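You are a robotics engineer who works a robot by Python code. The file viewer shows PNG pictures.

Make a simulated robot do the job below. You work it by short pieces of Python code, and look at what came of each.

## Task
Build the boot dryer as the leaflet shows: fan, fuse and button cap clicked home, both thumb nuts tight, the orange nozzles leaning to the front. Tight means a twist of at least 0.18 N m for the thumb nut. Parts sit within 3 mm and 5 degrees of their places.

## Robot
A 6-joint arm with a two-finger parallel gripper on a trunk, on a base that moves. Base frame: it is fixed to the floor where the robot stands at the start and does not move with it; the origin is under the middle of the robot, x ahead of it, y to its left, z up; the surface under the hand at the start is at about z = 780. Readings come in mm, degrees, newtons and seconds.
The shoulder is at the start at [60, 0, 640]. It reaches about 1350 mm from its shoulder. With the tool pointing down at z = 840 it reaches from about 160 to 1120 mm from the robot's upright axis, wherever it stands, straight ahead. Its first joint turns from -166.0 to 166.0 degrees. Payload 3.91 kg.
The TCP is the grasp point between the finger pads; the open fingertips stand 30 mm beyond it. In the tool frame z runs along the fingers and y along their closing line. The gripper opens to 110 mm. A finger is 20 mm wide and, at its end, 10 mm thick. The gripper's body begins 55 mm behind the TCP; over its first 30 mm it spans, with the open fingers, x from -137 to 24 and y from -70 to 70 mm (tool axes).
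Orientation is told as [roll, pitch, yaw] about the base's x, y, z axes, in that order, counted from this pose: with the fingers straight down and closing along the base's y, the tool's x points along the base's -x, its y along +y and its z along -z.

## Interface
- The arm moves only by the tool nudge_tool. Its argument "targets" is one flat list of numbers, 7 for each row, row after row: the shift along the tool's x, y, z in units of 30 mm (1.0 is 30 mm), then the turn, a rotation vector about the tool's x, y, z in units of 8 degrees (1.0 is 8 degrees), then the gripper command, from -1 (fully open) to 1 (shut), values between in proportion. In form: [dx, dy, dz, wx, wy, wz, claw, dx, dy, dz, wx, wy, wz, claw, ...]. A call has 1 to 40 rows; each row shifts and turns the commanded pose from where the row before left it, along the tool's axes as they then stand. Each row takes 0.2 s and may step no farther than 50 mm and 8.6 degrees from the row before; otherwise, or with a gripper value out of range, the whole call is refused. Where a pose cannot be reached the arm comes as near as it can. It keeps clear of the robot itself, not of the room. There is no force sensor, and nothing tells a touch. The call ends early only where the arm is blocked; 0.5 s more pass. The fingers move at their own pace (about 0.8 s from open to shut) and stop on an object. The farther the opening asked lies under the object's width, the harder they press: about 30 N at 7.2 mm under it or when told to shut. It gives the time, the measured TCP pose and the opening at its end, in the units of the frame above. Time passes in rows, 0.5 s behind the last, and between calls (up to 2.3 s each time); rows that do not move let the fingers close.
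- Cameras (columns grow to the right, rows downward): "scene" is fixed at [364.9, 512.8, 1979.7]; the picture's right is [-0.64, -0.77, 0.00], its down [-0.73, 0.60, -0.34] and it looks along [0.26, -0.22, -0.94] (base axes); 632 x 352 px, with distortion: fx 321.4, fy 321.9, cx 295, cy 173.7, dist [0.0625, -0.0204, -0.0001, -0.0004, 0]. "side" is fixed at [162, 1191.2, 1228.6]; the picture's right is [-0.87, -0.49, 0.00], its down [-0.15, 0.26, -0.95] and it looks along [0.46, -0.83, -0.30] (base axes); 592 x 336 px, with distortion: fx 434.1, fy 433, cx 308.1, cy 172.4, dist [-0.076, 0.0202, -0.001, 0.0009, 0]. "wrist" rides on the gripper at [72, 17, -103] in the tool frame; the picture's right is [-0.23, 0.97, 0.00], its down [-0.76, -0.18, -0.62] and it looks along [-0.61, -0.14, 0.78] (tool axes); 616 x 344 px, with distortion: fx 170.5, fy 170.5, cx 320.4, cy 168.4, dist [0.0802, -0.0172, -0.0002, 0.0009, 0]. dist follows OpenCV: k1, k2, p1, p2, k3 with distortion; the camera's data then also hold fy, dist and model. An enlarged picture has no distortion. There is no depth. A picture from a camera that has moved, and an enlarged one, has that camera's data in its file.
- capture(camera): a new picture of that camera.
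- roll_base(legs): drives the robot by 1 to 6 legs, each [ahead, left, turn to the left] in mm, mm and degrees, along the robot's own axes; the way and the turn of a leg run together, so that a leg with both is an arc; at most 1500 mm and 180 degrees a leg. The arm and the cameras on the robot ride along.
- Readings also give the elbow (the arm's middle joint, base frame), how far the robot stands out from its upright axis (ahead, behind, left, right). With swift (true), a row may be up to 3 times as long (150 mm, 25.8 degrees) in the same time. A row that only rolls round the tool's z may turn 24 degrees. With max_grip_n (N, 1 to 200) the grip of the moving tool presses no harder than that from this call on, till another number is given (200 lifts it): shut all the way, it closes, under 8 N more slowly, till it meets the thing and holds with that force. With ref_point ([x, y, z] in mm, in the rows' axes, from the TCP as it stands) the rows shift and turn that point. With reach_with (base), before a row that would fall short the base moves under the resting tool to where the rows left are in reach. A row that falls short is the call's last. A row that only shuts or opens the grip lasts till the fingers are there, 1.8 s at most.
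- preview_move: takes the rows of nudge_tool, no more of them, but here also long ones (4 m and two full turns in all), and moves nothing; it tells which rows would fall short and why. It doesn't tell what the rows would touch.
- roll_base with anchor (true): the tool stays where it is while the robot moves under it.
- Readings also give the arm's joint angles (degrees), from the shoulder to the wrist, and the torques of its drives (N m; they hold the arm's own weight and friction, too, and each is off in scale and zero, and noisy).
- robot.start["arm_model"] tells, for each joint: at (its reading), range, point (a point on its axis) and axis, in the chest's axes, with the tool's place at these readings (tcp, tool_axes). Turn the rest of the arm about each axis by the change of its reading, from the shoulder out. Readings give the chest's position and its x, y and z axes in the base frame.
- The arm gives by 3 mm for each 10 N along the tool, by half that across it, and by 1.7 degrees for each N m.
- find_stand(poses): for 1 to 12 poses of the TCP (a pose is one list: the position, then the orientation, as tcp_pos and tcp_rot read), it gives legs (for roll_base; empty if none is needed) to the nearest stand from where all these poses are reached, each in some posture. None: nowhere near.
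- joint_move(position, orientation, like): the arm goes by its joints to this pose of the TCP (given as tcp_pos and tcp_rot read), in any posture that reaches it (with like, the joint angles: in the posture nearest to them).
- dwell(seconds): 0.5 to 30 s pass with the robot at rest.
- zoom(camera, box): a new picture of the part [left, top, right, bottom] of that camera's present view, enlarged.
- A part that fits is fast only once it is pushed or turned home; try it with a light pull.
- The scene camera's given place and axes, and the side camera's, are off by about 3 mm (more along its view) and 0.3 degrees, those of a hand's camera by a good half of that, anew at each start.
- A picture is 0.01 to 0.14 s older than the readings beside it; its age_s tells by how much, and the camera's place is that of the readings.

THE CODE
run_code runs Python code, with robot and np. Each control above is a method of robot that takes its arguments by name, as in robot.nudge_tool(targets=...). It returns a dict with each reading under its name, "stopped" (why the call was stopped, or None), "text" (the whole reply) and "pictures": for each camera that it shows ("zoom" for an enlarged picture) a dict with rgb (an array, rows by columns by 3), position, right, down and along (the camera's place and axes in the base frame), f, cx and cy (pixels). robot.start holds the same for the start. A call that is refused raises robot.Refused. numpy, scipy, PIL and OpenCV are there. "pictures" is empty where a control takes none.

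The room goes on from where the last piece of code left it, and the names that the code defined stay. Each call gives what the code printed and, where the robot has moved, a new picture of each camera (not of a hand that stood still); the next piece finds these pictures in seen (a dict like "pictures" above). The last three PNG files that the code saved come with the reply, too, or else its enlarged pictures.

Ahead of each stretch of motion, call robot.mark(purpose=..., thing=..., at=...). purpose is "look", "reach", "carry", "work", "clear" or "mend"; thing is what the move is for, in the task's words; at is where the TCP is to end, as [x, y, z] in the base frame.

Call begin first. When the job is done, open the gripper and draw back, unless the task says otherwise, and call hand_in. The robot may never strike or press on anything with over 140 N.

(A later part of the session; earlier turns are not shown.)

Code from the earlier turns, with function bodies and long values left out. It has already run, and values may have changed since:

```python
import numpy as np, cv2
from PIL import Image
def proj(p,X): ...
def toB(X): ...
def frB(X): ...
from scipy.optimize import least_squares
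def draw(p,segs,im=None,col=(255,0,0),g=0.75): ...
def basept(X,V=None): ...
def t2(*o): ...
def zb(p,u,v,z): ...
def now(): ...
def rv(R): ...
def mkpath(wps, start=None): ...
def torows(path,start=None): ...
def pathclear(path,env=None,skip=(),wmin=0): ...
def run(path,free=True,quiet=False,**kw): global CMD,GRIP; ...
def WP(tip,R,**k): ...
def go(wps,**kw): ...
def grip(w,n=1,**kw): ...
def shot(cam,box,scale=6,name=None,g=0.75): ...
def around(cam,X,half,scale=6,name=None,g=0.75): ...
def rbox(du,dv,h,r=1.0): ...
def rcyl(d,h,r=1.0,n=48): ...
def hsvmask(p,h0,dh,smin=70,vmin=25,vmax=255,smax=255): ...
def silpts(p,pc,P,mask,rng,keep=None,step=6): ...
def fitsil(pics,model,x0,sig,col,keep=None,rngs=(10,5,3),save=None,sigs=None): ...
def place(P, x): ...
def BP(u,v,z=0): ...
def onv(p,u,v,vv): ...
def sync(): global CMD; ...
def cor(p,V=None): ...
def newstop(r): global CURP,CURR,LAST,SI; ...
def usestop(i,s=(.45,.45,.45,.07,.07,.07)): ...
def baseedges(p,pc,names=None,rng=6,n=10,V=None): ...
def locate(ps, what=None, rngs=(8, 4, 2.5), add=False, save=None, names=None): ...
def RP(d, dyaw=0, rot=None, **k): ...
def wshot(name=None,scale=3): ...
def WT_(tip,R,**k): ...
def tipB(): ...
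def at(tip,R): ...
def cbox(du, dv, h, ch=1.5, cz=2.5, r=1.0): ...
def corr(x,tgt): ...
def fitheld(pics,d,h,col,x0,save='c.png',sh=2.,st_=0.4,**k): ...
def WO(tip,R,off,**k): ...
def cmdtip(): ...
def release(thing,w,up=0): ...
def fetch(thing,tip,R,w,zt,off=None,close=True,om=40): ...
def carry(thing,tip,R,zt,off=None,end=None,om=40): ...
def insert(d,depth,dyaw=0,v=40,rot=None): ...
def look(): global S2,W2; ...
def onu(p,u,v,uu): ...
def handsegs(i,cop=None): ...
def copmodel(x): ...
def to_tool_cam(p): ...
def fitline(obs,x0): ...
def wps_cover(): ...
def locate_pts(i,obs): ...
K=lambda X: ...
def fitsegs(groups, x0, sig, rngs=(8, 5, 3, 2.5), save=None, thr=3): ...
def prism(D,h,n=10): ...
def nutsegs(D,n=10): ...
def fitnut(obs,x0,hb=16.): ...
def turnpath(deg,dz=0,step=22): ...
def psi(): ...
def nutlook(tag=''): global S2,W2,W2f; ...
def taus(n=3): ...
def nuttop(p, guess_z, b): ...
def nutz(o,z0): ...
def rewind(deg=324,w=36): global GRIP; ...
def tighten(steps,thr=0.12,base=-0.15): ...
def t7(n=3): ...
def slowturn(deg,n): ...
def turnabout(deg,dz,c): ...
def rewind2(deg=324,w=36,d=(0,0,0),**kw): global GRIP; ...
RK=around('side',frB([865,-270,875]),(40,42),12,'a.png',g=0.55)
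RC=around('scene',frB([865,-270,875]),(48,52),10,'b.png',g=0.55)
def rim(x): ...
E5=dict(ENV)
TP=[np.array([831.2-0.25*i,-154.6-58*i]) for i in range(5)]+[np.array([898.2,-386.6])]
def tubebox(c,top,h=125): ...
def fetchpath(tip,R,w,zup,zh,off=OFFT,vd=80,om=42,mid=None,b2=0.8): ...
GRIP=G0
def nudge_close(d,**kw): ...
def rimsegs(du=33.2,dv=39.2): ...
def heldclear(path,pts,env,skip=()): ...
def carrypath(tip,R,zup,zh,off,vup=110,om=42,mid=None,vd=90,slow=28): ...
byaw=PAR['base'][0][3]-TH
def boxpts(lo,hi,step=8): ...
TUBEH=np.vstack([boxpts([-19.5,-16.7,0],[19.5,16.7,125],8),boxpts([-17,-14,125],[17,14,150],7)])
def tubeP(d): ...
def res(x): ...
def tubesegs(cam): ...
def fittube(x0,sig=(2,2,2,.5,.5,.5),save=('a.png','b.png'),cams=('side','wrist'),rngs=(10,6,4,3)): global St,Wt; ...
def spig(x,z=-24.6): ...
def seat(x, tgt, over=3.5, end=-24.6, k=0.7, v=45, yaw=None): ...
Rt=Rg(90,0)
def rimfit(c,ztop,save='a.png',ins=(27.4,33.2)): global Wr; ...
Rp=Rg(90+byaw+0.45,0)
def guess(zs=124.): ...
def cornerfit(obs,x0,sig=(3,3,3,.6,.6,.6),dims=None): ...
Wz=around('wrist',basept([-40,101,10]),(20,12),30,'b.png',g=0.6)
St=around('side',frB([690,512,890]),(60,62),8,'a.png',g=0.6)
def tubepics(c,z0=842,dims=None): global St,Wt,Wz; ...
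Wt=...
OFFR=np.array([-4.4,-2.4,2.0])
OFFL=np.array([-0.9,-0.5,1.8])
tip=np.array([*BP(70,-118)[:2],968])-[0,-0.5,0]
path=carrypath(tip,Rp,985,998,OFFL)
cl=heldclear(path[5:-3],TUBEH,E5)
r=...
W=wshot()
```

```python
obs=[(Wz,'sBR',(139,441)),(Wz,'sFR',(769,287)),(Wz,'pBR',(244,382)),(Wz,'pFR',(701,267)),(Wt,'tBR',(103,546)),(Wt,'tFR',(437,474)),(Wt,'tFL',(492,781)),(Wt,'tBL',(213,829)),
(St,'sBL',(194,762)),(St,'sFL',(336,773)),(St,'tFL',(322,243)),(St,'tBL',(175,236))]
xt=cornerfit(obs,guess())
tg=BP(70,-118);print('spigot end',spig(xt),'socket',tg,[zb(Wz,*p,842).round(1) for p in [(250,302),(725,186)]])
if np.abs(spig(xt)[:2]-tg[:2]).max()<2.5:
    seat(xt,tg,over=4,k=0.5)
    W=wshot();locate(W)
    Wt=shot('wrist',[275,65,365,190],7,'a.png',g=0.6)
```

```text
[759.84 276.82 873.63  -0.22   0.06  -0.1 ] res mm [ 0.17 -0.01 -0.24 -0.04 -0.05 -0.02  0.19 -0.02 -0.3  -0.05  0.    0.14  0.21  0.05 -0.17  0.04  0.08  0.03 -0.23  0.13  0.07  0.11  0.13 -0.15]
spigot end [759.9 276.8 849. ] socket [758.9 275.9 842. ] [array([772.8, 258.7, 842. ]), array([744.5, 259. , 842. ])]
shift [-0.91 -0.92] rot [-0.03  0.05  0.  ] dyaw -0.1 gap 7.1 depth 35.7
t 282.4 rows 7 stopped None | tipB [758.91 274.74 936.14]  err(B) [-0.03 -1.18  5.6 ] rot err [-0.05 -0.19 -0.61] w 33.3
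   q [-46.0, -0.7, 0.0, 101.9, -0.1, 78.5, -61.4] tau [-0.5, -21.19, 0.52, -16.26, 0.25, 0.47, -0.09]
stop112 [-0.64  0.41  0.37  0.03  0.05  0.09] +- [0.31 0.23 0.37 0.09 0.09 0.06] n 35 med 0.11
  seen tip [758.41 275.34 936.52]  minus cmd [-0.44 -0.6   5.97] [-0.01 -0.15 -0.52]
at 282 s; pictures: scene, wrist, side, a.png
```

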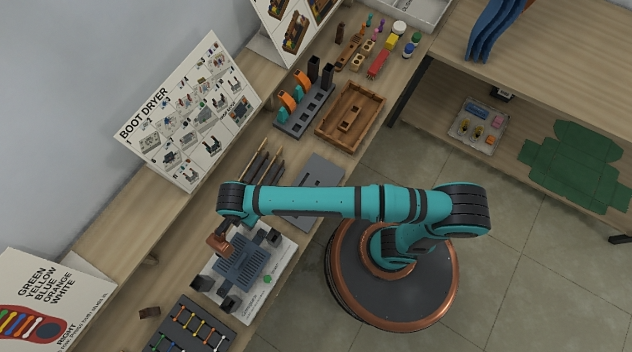

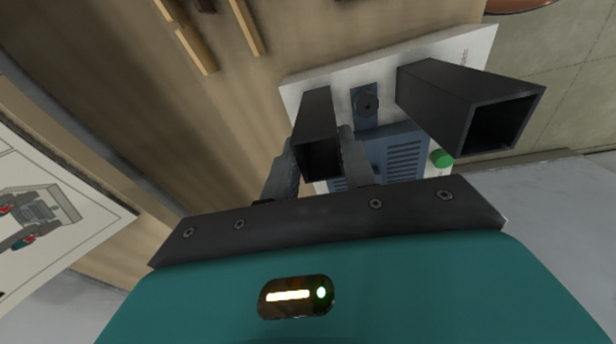

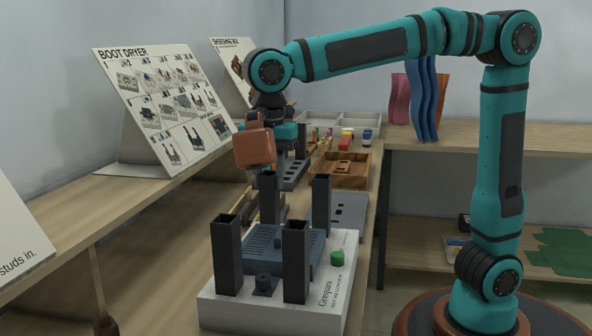

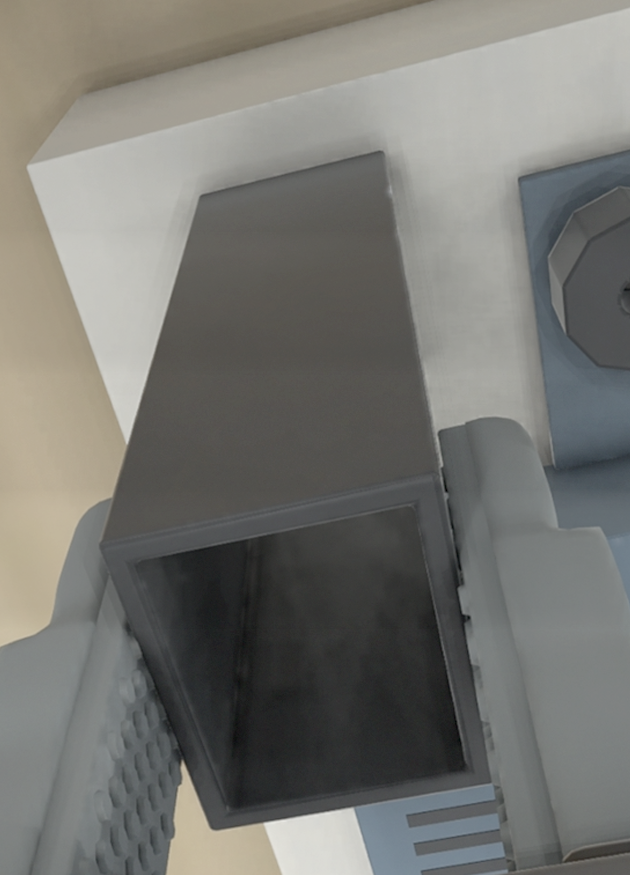

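```python
release('tube',50,up=3)
E5['RR']=tubebox(BP(70,-118),967)
OFFR=np.array([-4.7,-1.9,2.0])
tip=[*TP[4],905.5]
path=fetchpath(tip,Rt,52,992,972,off=OFFR)
print(pathclear(path,E5))
robot.mark(purpose='reach',thing='tube',at=at(tip,Rt))
r=run(path)
d=rimfit(TP[4],936,ins=(27.9,33.7))
Sb=around('side',basept([15,0,70]),(85,78),7,'c.png',g=0.6)
Cb=around('scene',basept([0,0,50]),(68,68),8,'b.png',g=0.6)
```

```text
t 283.2 rows 2 stopped None | tipB [759.03 274.82 934.38]  err(B) [ 0.13 -1.1   0.84] rot err [-0.04 -0.09 -0.66] w 50.3
[(3.6, 'fingers', 't6'), (4.6, 'fingers', 't5'), (8.3, 'fingers', 'RR'), (31.4, 'fingers', 'or2top')]
t 289.1 rows 23 stopped None | tipB [ 830.31 -386.83  906.03]  err(B) [-4.58 -2.15  2.53] rot err [ 0.04  0.02 -0.58] w 51.6
   q [15.2, 10.9, 0.0, 91.2, 0.1, 77.7, -122.8] tau [0.08, -37.48, 0.72, -21.07, 0.56, 0.28, -0.14]
[ 830.82 -386.44  937.53   -0.12] +- [0.11 0.26 0.35 0.46] 
  res [-0.15 -0.02 -0.13 -0.03]
rim - tip [ 0.5  0.4 31.5]
at 289 s; pictures: scene, wrist, side, a.png, c.png, b.png
```

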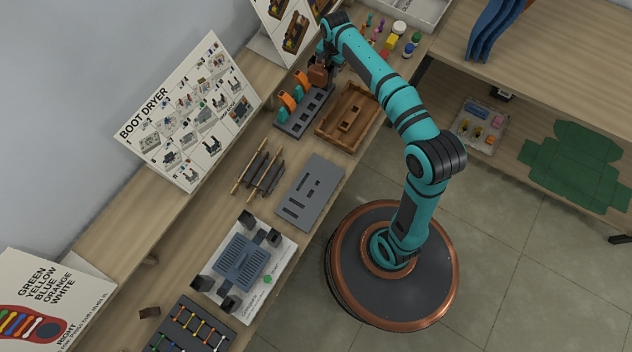

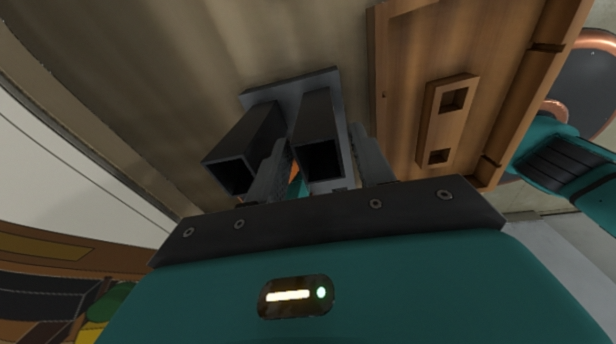

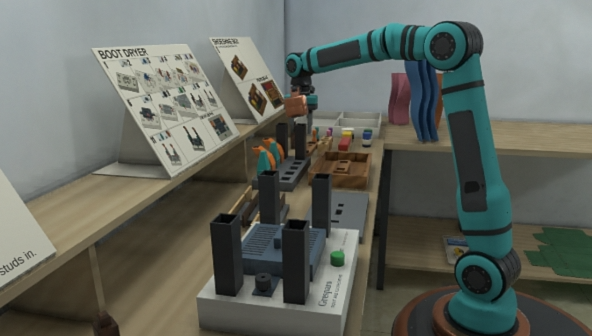

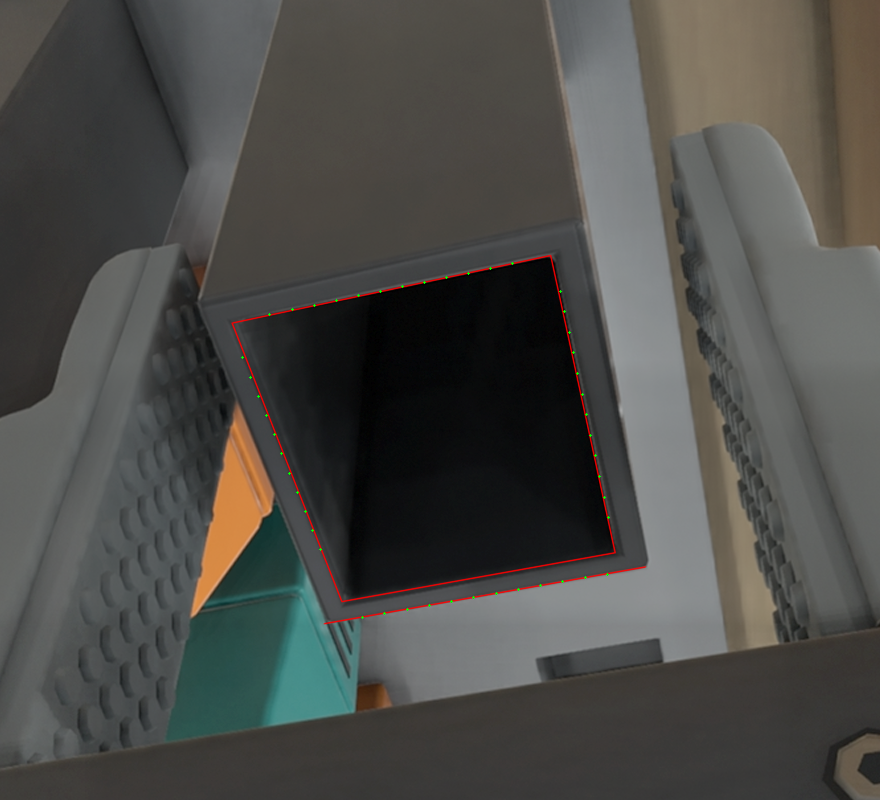

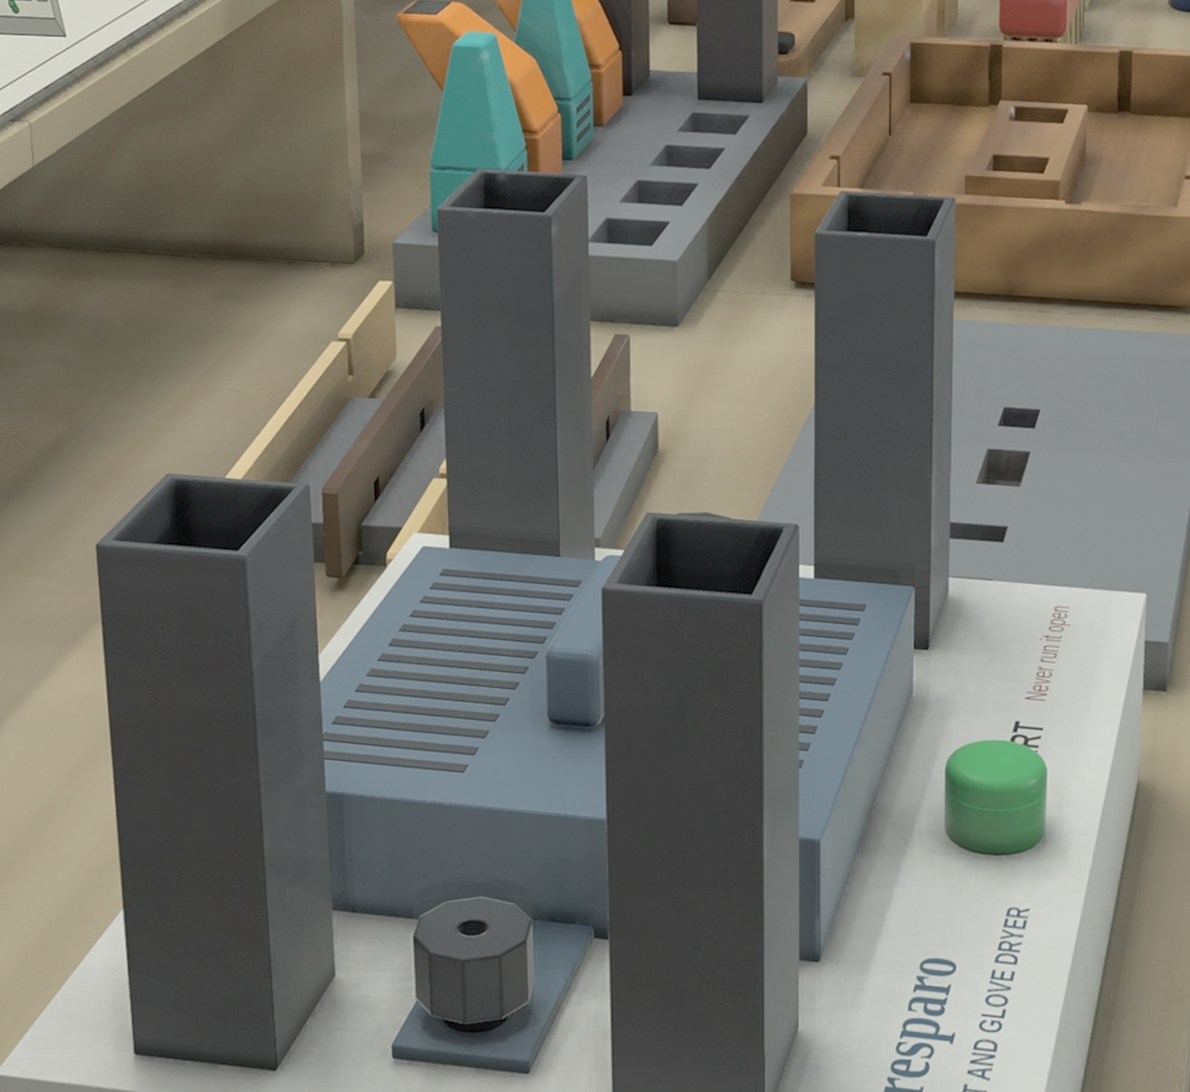

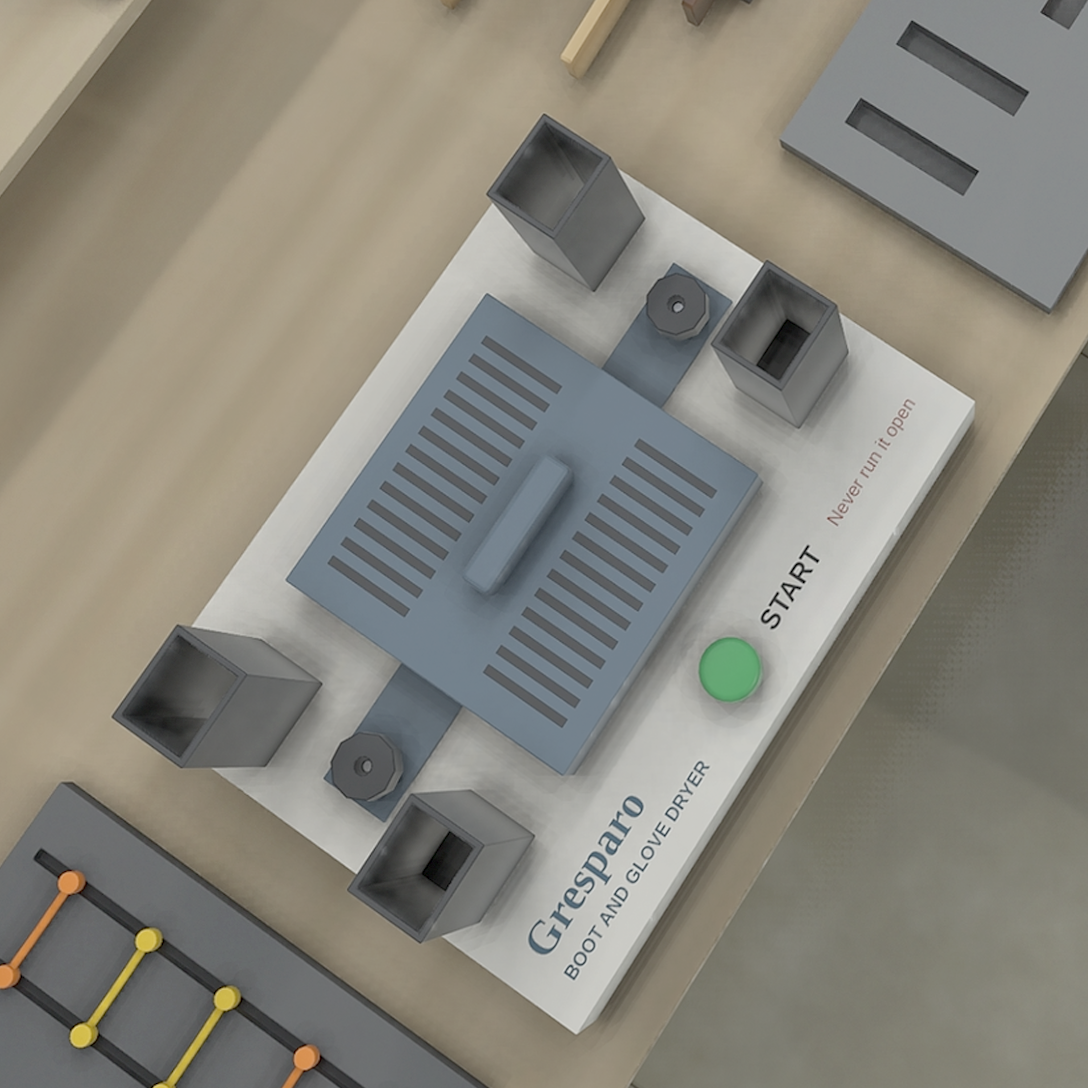

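```python
scn=dict(LR=[(112,716),(177,624),(245,675),(181,767)],LF=[(347,886),(411,792),(483,844),(419,941)],RR=[(486,193),(544,114),(611,156),(555,236)],RF=[(710,343),(767,261),(837,306),(781,388)])
sdn=dict(LR=[(96,544),(167,473),(309,484),(246,556)],LF=[(602,588),(646,513),(798,524),(762,602)],RR=[(438,208),(478,169),(588,175),(552,215)],RF=[(815,232),(841,192),(956,197),(935,238)])
SOCK=dict(LR=(70,118),LF=(-40,118),RR=(70,-118),RF=(-40,-118));RIM={}
for k in scn:
    a,b=scn[k],sdn[k]
    s=least_squares(lambda x:np.r_[(proj(cor(Cb),rim(x))-a).ravel(),(proj(cor(Sb),rim(x))-b).ravel()],[*BP(*SOCK[k],125),0,33,39])
    RIM[k]=s.x
    with np.printoptions(precision=2): print(k,s.x,np.abs(s.fun).mean().round(2),'vs socket',s.x[:3]-BP(*SOCK[k],125))
r=grip(0)
assert 31<r['width']<35
del E5['t5']
OFFL=np.array([-0.8,-1.0,1.6])
tip=np.array([*BP(70,118)[:2],968+125])
t=cmdtip()
path=carrypath(tip,Rp,985,1118,OFFL,mid=[WP([800,-20,1105],Rp,v=240,b=1)])
cl=heldclear(path[5:-3],TUBEH,E5);print(len(path),cl)
print(np.array([np.r_[toB(p+30*R[:,2]),w] for p,R,w in path]).round(0))
pv=robot.preview_move(targets=[float(x) for x in torows(path).ravel()]);print(pv['text'][:300])
```

```text
LR [760.85 511.62 967.12  -0.36  33.37  38.97] 0.38 vs socket [ 0.26 -0.23  0.14]
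LF [650.4  512.14 966.66  -0.35  33.52  39.01] 0.5 vs socket [-0.2  -0.52 -0.32]
RR [758.14 275.1  967.04  -0.37  33.47  38.81] 0.45 vs socket [-0.72 -0.76  0.06]
RF [648.61 276.67 967.15  -0.68  33.52  38.57] 0.67 vs socket [-0.25 -0.    0.17]
t 289.6 rows 1 stopped None | tipB [ 830.5  -386.45  906.2 ]  err(B) [-4.37 -1.78  2.7 ] rot err [ 0.06  0.05 -0.58] w 33.3
   q [15.2, 10.9, 0.0, 91.2, 0.1, 77.8, -122.8] tau [-0.22, -36.57, 0.3, -20.72, 0.52, 0.03, -0.04]
28 [(24.1, 'held', 'RR'), (29.0, 'held', 'LR'), (31.3, 'held', 't6'), (32.3, 'held', 'or2top')]
[[ 835. -385.  909.    0.]
 [ 835. -385.  920.    0.]
 [ 835. -385.  934.    0.]
 [ 835. -385.  954.    0.]
 [ 835. -384.  976.    0.]
 [ 834. -371.  990.    0.]
 [ 830. -337. 1001.    0.]
 [ 826. -292. 1016.    0.]
 [ 822. -247. 1030.    0.]
 [ 817. -202. 1045.    0.]
 [ 813. -157. 1060.    0.]
 [ 809. -112. 1075.    0.]
 [ 804.  -67. 1090.    0.]
 [ 800.  -21. 1101.    0.]
 [ 797.   26. 1106.    0.]
 [ 793.   73. 1107.    0.]
 [ 790.  121. 1108.    0.]
 [ 786.  168. 1109.    0.]
 [ 783.  216. 1110.    0.]
 [ 779.  263. 1111.    0.]
 [ 776.  310. 1112.    0.]
 [ 773.  358. 1113.    0.]
 [ 769.  405. 1114.    0.]
 [ 766.  453. 1115.    0.]
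 [ 763.  492. 1116.    0.]
 [ 762.  511. 1115.    0.]
 [ 761.  513. 1100.    0.]
 [ 761.  513. 1091.    0.]]
every row is in reach
at 290 s; pictures: scene, wrist, side
```

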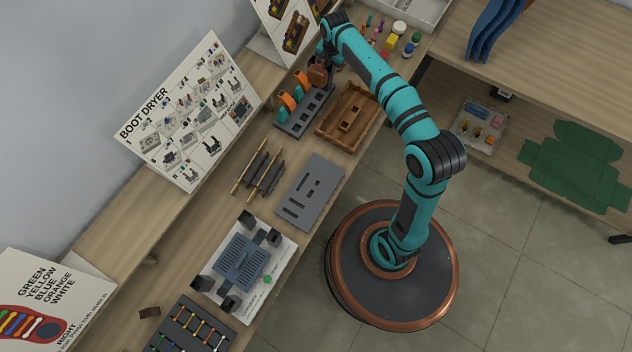

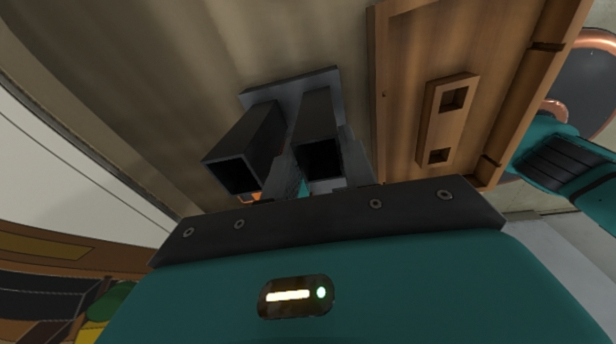

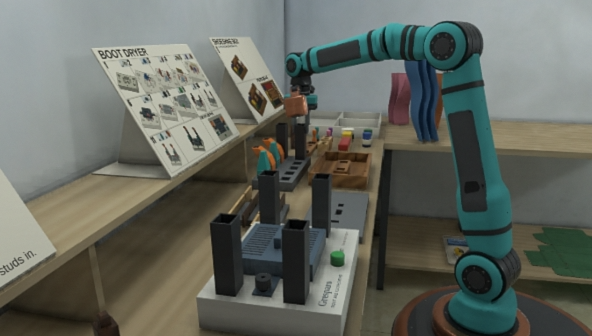

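```python
robot.mark(purpose='carry',thing='tube',at=at([tip[0],tip[1],1061.5],Rp))
r=run(path)
```

```text
t 296.4 rows 28 stopped None | tipB [ 762.62  511.2  1092.82]  err(B) [ 1.22 -1.69  1.42] rot err [ 0.06 -0.01 -0.58] w 33.3
   q [-62.4, 14.5, 0.0, 66.8, 0.0, 98.5, -45.1] tau [0.07, -40.54, 0.19, -19.77, 0.64, 0.09, -0.17]
at 296 s; pictures: scene, wrist, side
```

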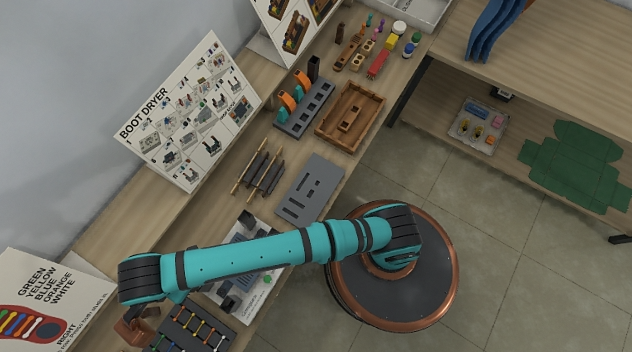

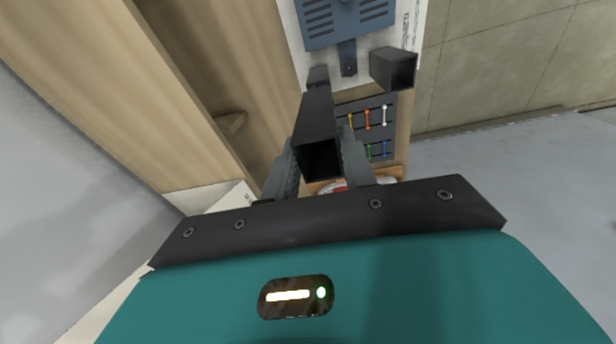

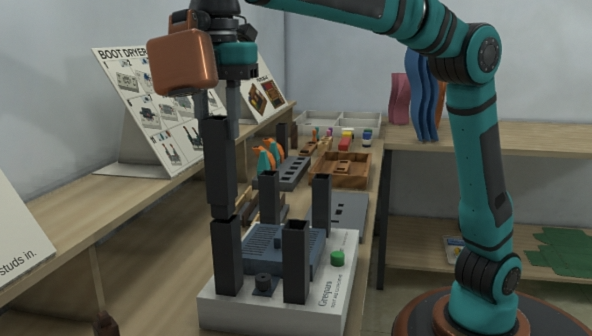

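```python
W=wshot();locate(W)
tubepics(RIM['LR'],967)
```

```text
stop116 [-0.52  0.12  0.66 -0.01  0.09  0.02] +- [0.44 0.44 0.42 0.08 0.08 0.1 ] n 35 med 0.12
  seen tip [ 762.12  511.49 1093.47]  minus cmd [ 0.72 -1.37  2.07] [ 0.08  0.08 -0.56]
Wt {'sBR': (199, 197), 'sFR': (381, 151), 'pBR': (229, 179), 'pFR': (363, 145), 'tBR': (102, 554), 'tFR': (440, 483), 'tFL': (497, 787), 'tBL': (215, 836)}
St {'sBL': (155, 834), 'sFL': (348, 848), 'sFR': (432, 765), 'pBL': (191, 953), 'pFL': (345, 966), 'pFR': (414, 892), 'tBL': (97, 71), 'tFL': (302, 78)}
Wz {'sBR': (137, 432), 'sFR': (761, 275), 'pBR': (237, 371), 'pFR': (699, 254)}
at 296 s; pictures: a.png, b.png, c.png
```

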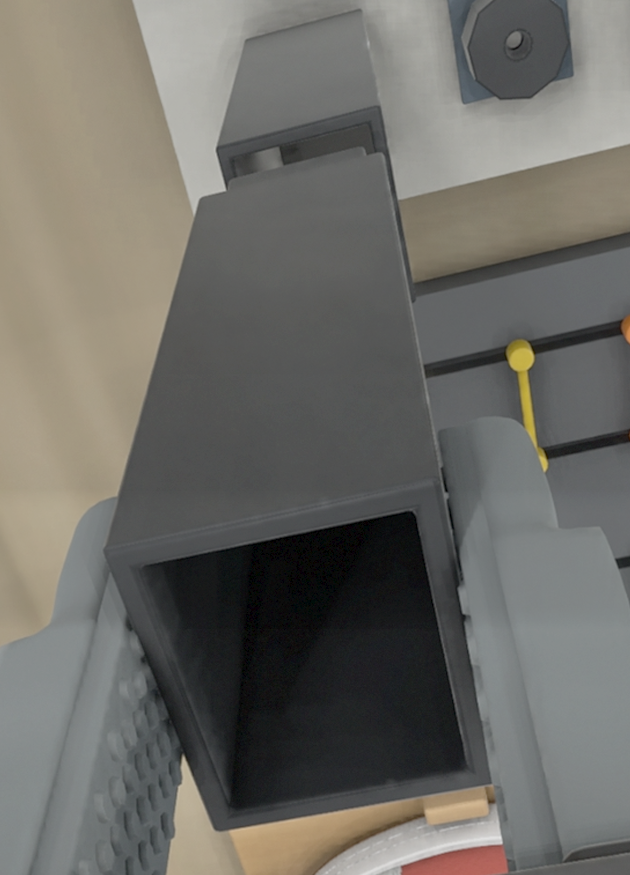

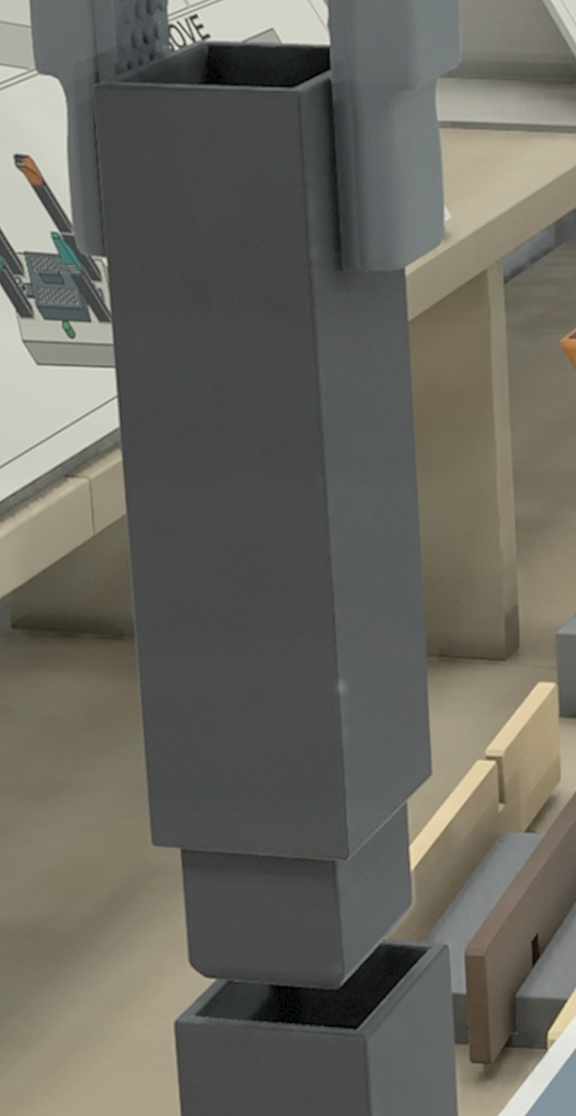

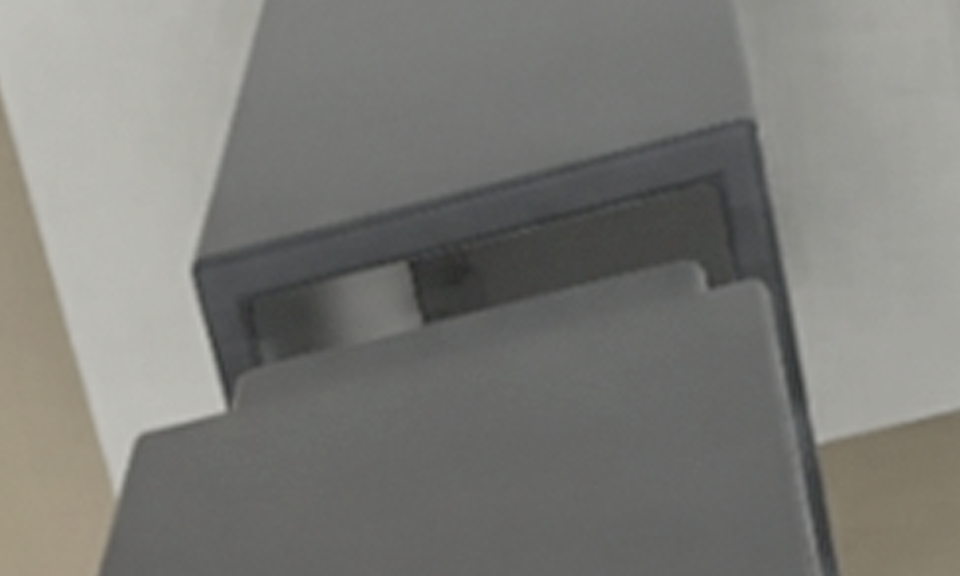

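```python
obs=[(Wz,'sBR',(136,436)),(Wz,'sFR',(766,279)),(Wz,'pBR',(238,372)),(Wz,'pFR',(701,259)),(Wt,'tBR',(105,550)),(Wt,'tFR',(438,479)),(Wt,'tFL',(492,784)),(Wt,'tBL',(217,832)),
(St,'sBL',(151,845)),(St,'sFL',(348,860)),(St,'sFR',(431,777)),(St,'tFL',(300,92)),(St,'tBL',(95,84)),(St,'pBL',(188,966)),(St,'pFL',(343,979)),(St,'pFR',(411,903))]
xt=cornerfit(obs,guess())
low=[(St,'tBL',(174,1020)),(St,'tFL',(367,1037)),(St,'tFR',(448,945)),(Wz,'tBR',(192,263)),(Wz,'tFR',(755,118))]
xl=cornerfit(low,[*RIM['LR'][:2],842,byaw,0,0],sig=(2,2,1,.3,.01,.01))
tg=np.array([xl[0],xl[1],xl[2]+125]);print('spigot end',spig(xt),'rim',tg)
```

```text
[762.2  512.26 998.11  -0.53  -0.03  -0.01] res mm [ 0.21 -0.05 -0.44  0.09  0.07  0.1  -0.24 -0.02  0.07  0.1  -0.    0.25  0.23 -0.28 -0.19 -0.29  0.31  0.12 -0.3   0.1  -0.09 -0.03 -0.02 -0.1
 -0.03 -0.07  0.17 -0.13 -0.03 -0.17  0.23  0.14]
[761.   511.19 841.84  -0.46   0.    -0.  ] res mm [ 0.31  0.07 -0.11 -0.05  0.01 -0.04  0.12 -0.03 -0.25  0.09]
spigot end [762.2 512.2 973.5] rim [761.  511.2 966.8]
at 296 s; pictures: none, as the robot has not moved
```

```python
seat(xt,tg+[0.1,0,0.2],over=4,k=0.6,yaw=xl[3])
W=wshot();locate(W)
St=around('side',frB([760,512,985]),(32,62),9,'b.png',g=0.6)
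Wt=shot('wrist',[275,65,365,190],7,'a.png',g=0.6)
```

```text
shift [-1.09 -1.1 ] rot [0.02 0.   0.  ] dyaw 0.04 gap 6.5 depth 35.1
t 298.1 rows 7 stopped None | tipB [ 760.83  510.15 1062.19]  err(B) [ 0.46 -1.72  5.86] rot err [ 0.21 -0.13 -0.66] w 33.3
   q [-62.4, 13.5, 0.0, 71.5, 0.0, 94.5, -45.1] tau [-0.01, -31.57, 0.73, -15.03, 0.52, 0.57, -0.21]
stop117 [-0.4  -0.03  0.33 -0.01  0.06  0.02] +- [0.42 0.42 0.37 0.09 0.08 0.09] n 35 med 0.11
  seen tip [ 760.41  510.25 1062.52]  minus cmd [ 0.11 -1.51  6.19] [ 0.21 -0.07 -0.63]
at 298 s; pictures: scene, wrist, side, b.png, a.png
```

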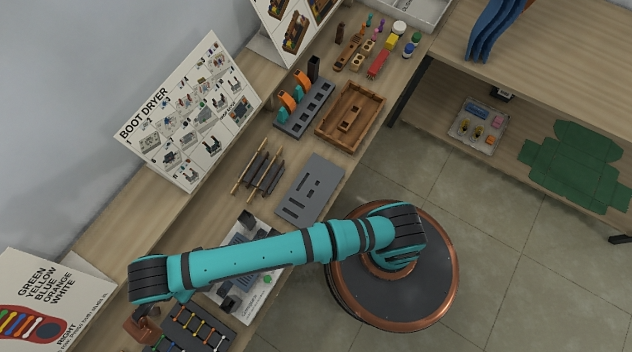

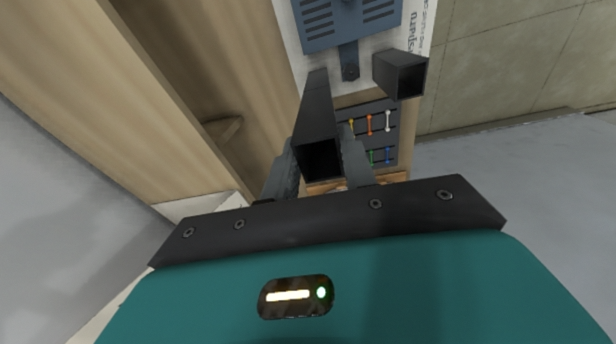

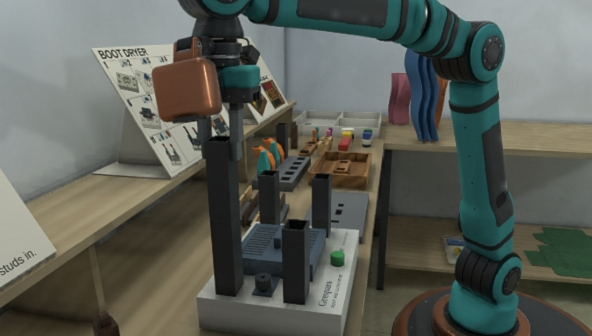

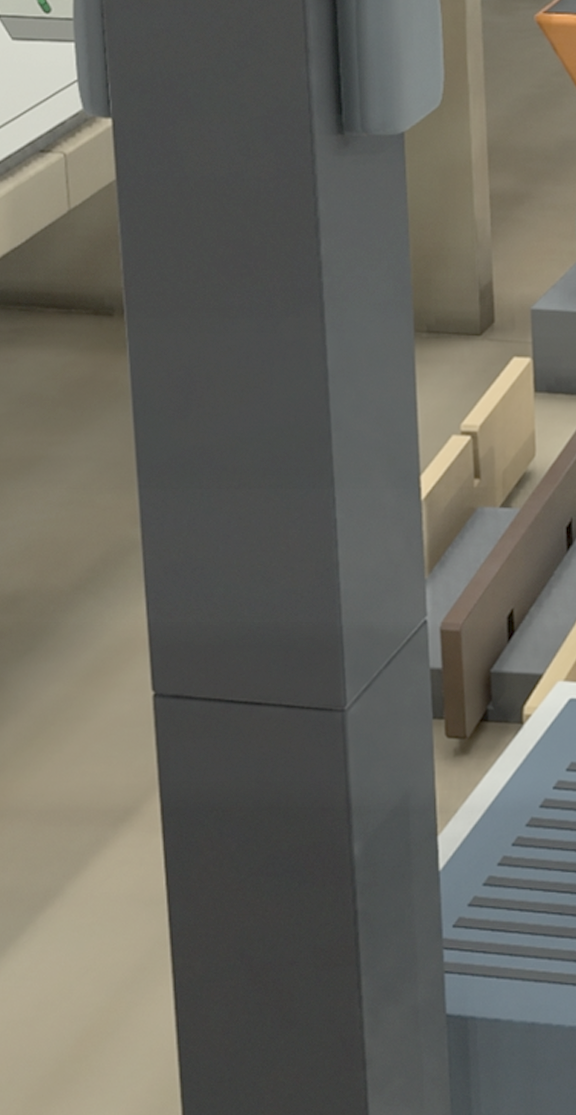

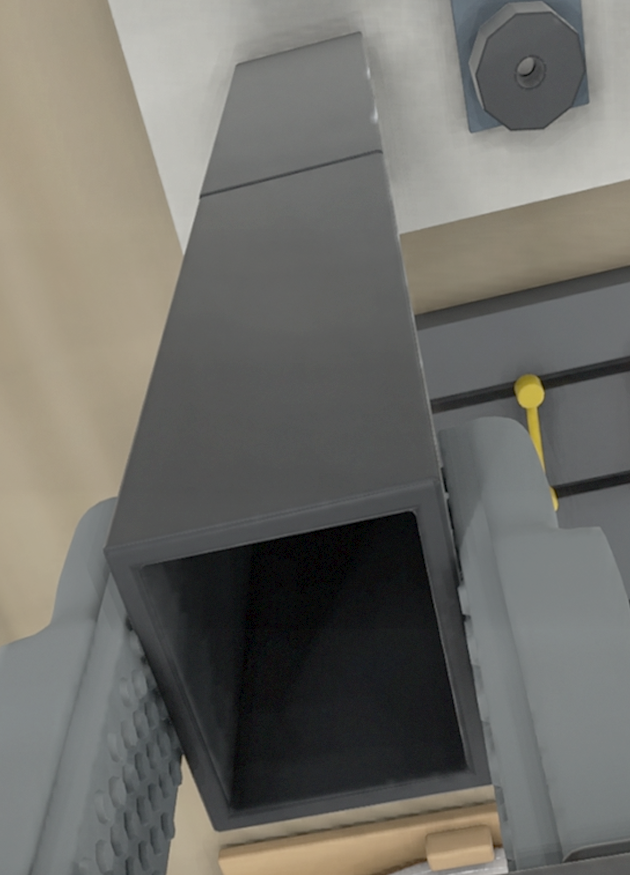

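```python
E5['LR2']=tubebox(BP(70,118),1092)
OFFR6=np.array([-4.8,-2.0,1.8])
tip=[*TP[5],906]
G0=GRIP;GRIP=50
path=fetchpath(tip,Rt,50,1117,978,off=OFFR6,mid=[WP([850,-200,1030],Rt,v=240,b=1)]);GRIP=G0
truep=[(p+frB(OFFR6)*min(1,i/15),R,w) for i,(p,R,w) in enumerate(path)]
cl=pathclear(truep,E5,skip=('t6','LR2'));print(len(path),cl)
pv=robot.preview_move(targets=[float(x) for x in torows(path).ravel()]);print(pv['text'][:300])
if cl[0][0]>9:
    release('tube',50,up=3)
    path=fetchpath(tip,Rt,50,1117,978,off=OFFR6,mid=[WP([850,-200,1030],Rt,v=240,b=1)])
    robot.mark(purpose='reach',thing='tube',at=at(tip,Rt))
    r=run(path)
    d=rimfit(TP[5],936,ins=(27.9,33.7))
```

```text
29 [(6.9, 'fingers', 'leaf2'), (9.1, 'fingers', 'shelf'), (14.7, 'housing', 'leaf2'), (32.0, 'fingers', 'or2top')]
every row is in reach
at 298 s; pictures: scene, wrist, side
```

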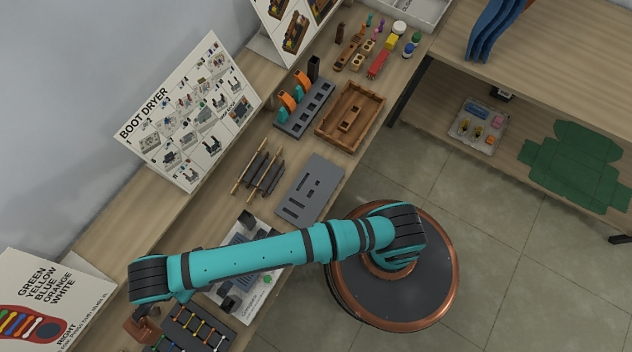

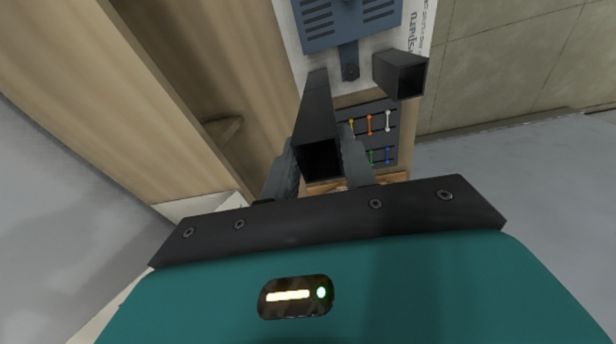

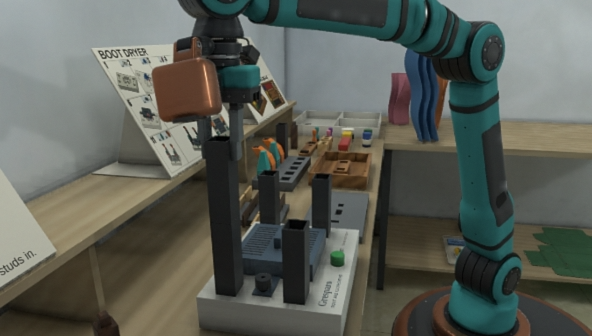

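```python
print('leaflet2 lower left corner',t2((RC,313,280),(RK,183,199)),t2((RC,310,284),(RK,178,209)))
print('lower edge (scene, z 953)',[zb(RC,*p,953).round(1) for p in [(316,276),(420,138),(520,3)]])
print('shelf edge (scene, z 950.5)',[zb(RC,*p,950.5).round(1) for p in [(0,686),(150,490),(290,305)]])
SL2=around('side',frB([985,-400,1010]),(50,55),9,'a.png',g=0.8)
CL2=around('scene',frB([960,-380,980]),(55,55),9,'b.png',g=0.8)
c,d_,Rb=E5['leaf2'];cs=np.array([[-4,j*d_[1]/2,k*d_[2]/2] for j,k in[(1,-1),(1,1),(-1,1),(-1,-1)]])@Rb.T+c;print(cs.round(0))
segs=[(frB(cs[i]),frB(cs[(i+1)%4])) for i in range(4)]
Image.fromarray(draw(cor(SL2),segs)).save('a.png');Image.fromarray(draw(cor(CL2),segs)).save('b.png')
```

```text
leaflet2 lower left corner (array([ 950.7, -281.5,  954.7]), np.float64(0.6)) (array([ 952. , -281.1,  951.9]), np.float64(1.0))
lower edge (scene, z 953) [array([ 951.3, -284.8,  953. ]), array([ 952. , -361.6,  953. ]), array([ 953.3, -439. ,  953. ])]
shelf edge (scene, z 950.5) [array([952.6, -71.5, 950.5]), array([ 952.8, -171.3,  950.5]), array([ 953.6, -269.7,  950.5])]
[[ 947. -278.  950.]
 [1097. -278. 1215.]
 [1097. -720. 1215.]
 [ 947. -720.  950.]]
at 298 s; pictures: a.png, b.png
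```

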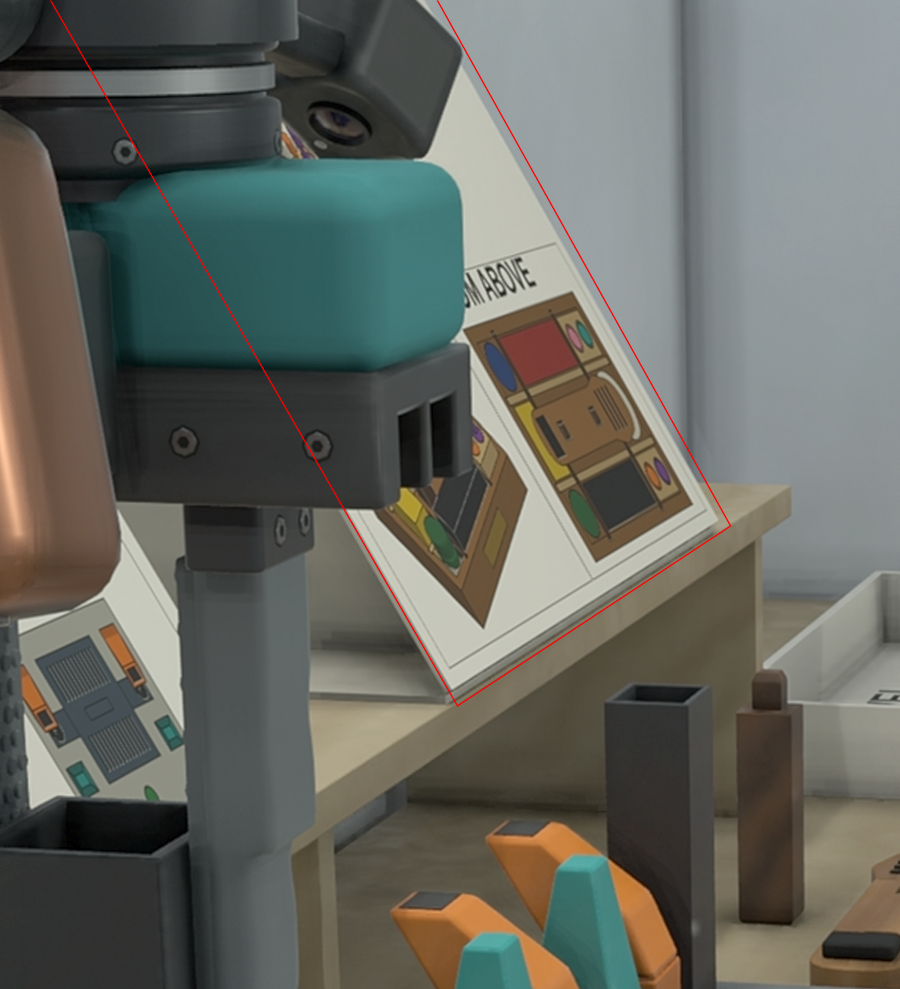

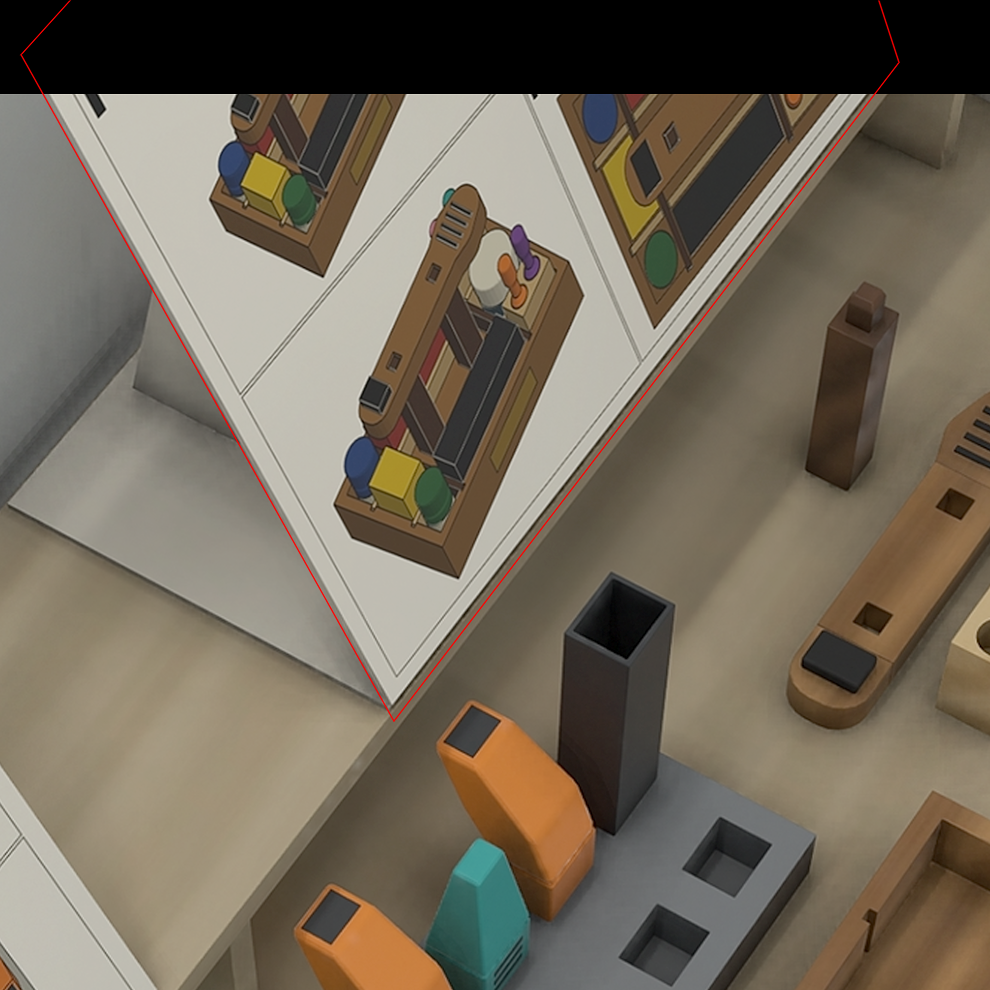

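```python
c,d_,Rb=E5['leaf2'];E5['leaf2']=(c+[1.5,-2,0],d_,Rb)
release('tube',50,up=3)
tip=[*TP[5],906]
path=fetchpath(tip,Rt,48,1117,980,off=OFFR6,mid=[WP([850,-200,1030],Rt,v=240,b=1)],vd=70,b2=0.6)
robot.mark(purpose='reach',thing='tube',at=at(tip,Rt))
r=run(path)
d=rimfit(TP[5],936,ins=(27.9,33.7))
W=wshot('b.png')
```

```text
t 298.8 rows 2 stopped None | tipB [ 761.77  509.98 1060.42]  err(B) [ 1.42 -1.85  1.09] rot err [ 0.12 -0.09 -0.54] w 50.4
t 305.8 rows 30 stopped None | tipB [ 898.57 -387.51  906.15]  err(B) [-4.37 -2.81  1.95] rot err [-0.19  0.11 -0.45] w 48.6
   q [12.4, 16.5, 0.0, 83.5, -0.2, 79.6, -119.9] tau [-0.2, -42.68, 0.19, -20.36, 0.53, 0.12, -0.05]
[ 898.43 -387.1   937.46   -0.33] +- [0.1  0.26 0.34 0.43] 
  res [-0.08 -0.06 -0.06 -0.23  0.1 ]
rim - tip [-0.1  0.4 31.3]
at 306 s; pictures: scene, wrist, side, a.png, b.png
```

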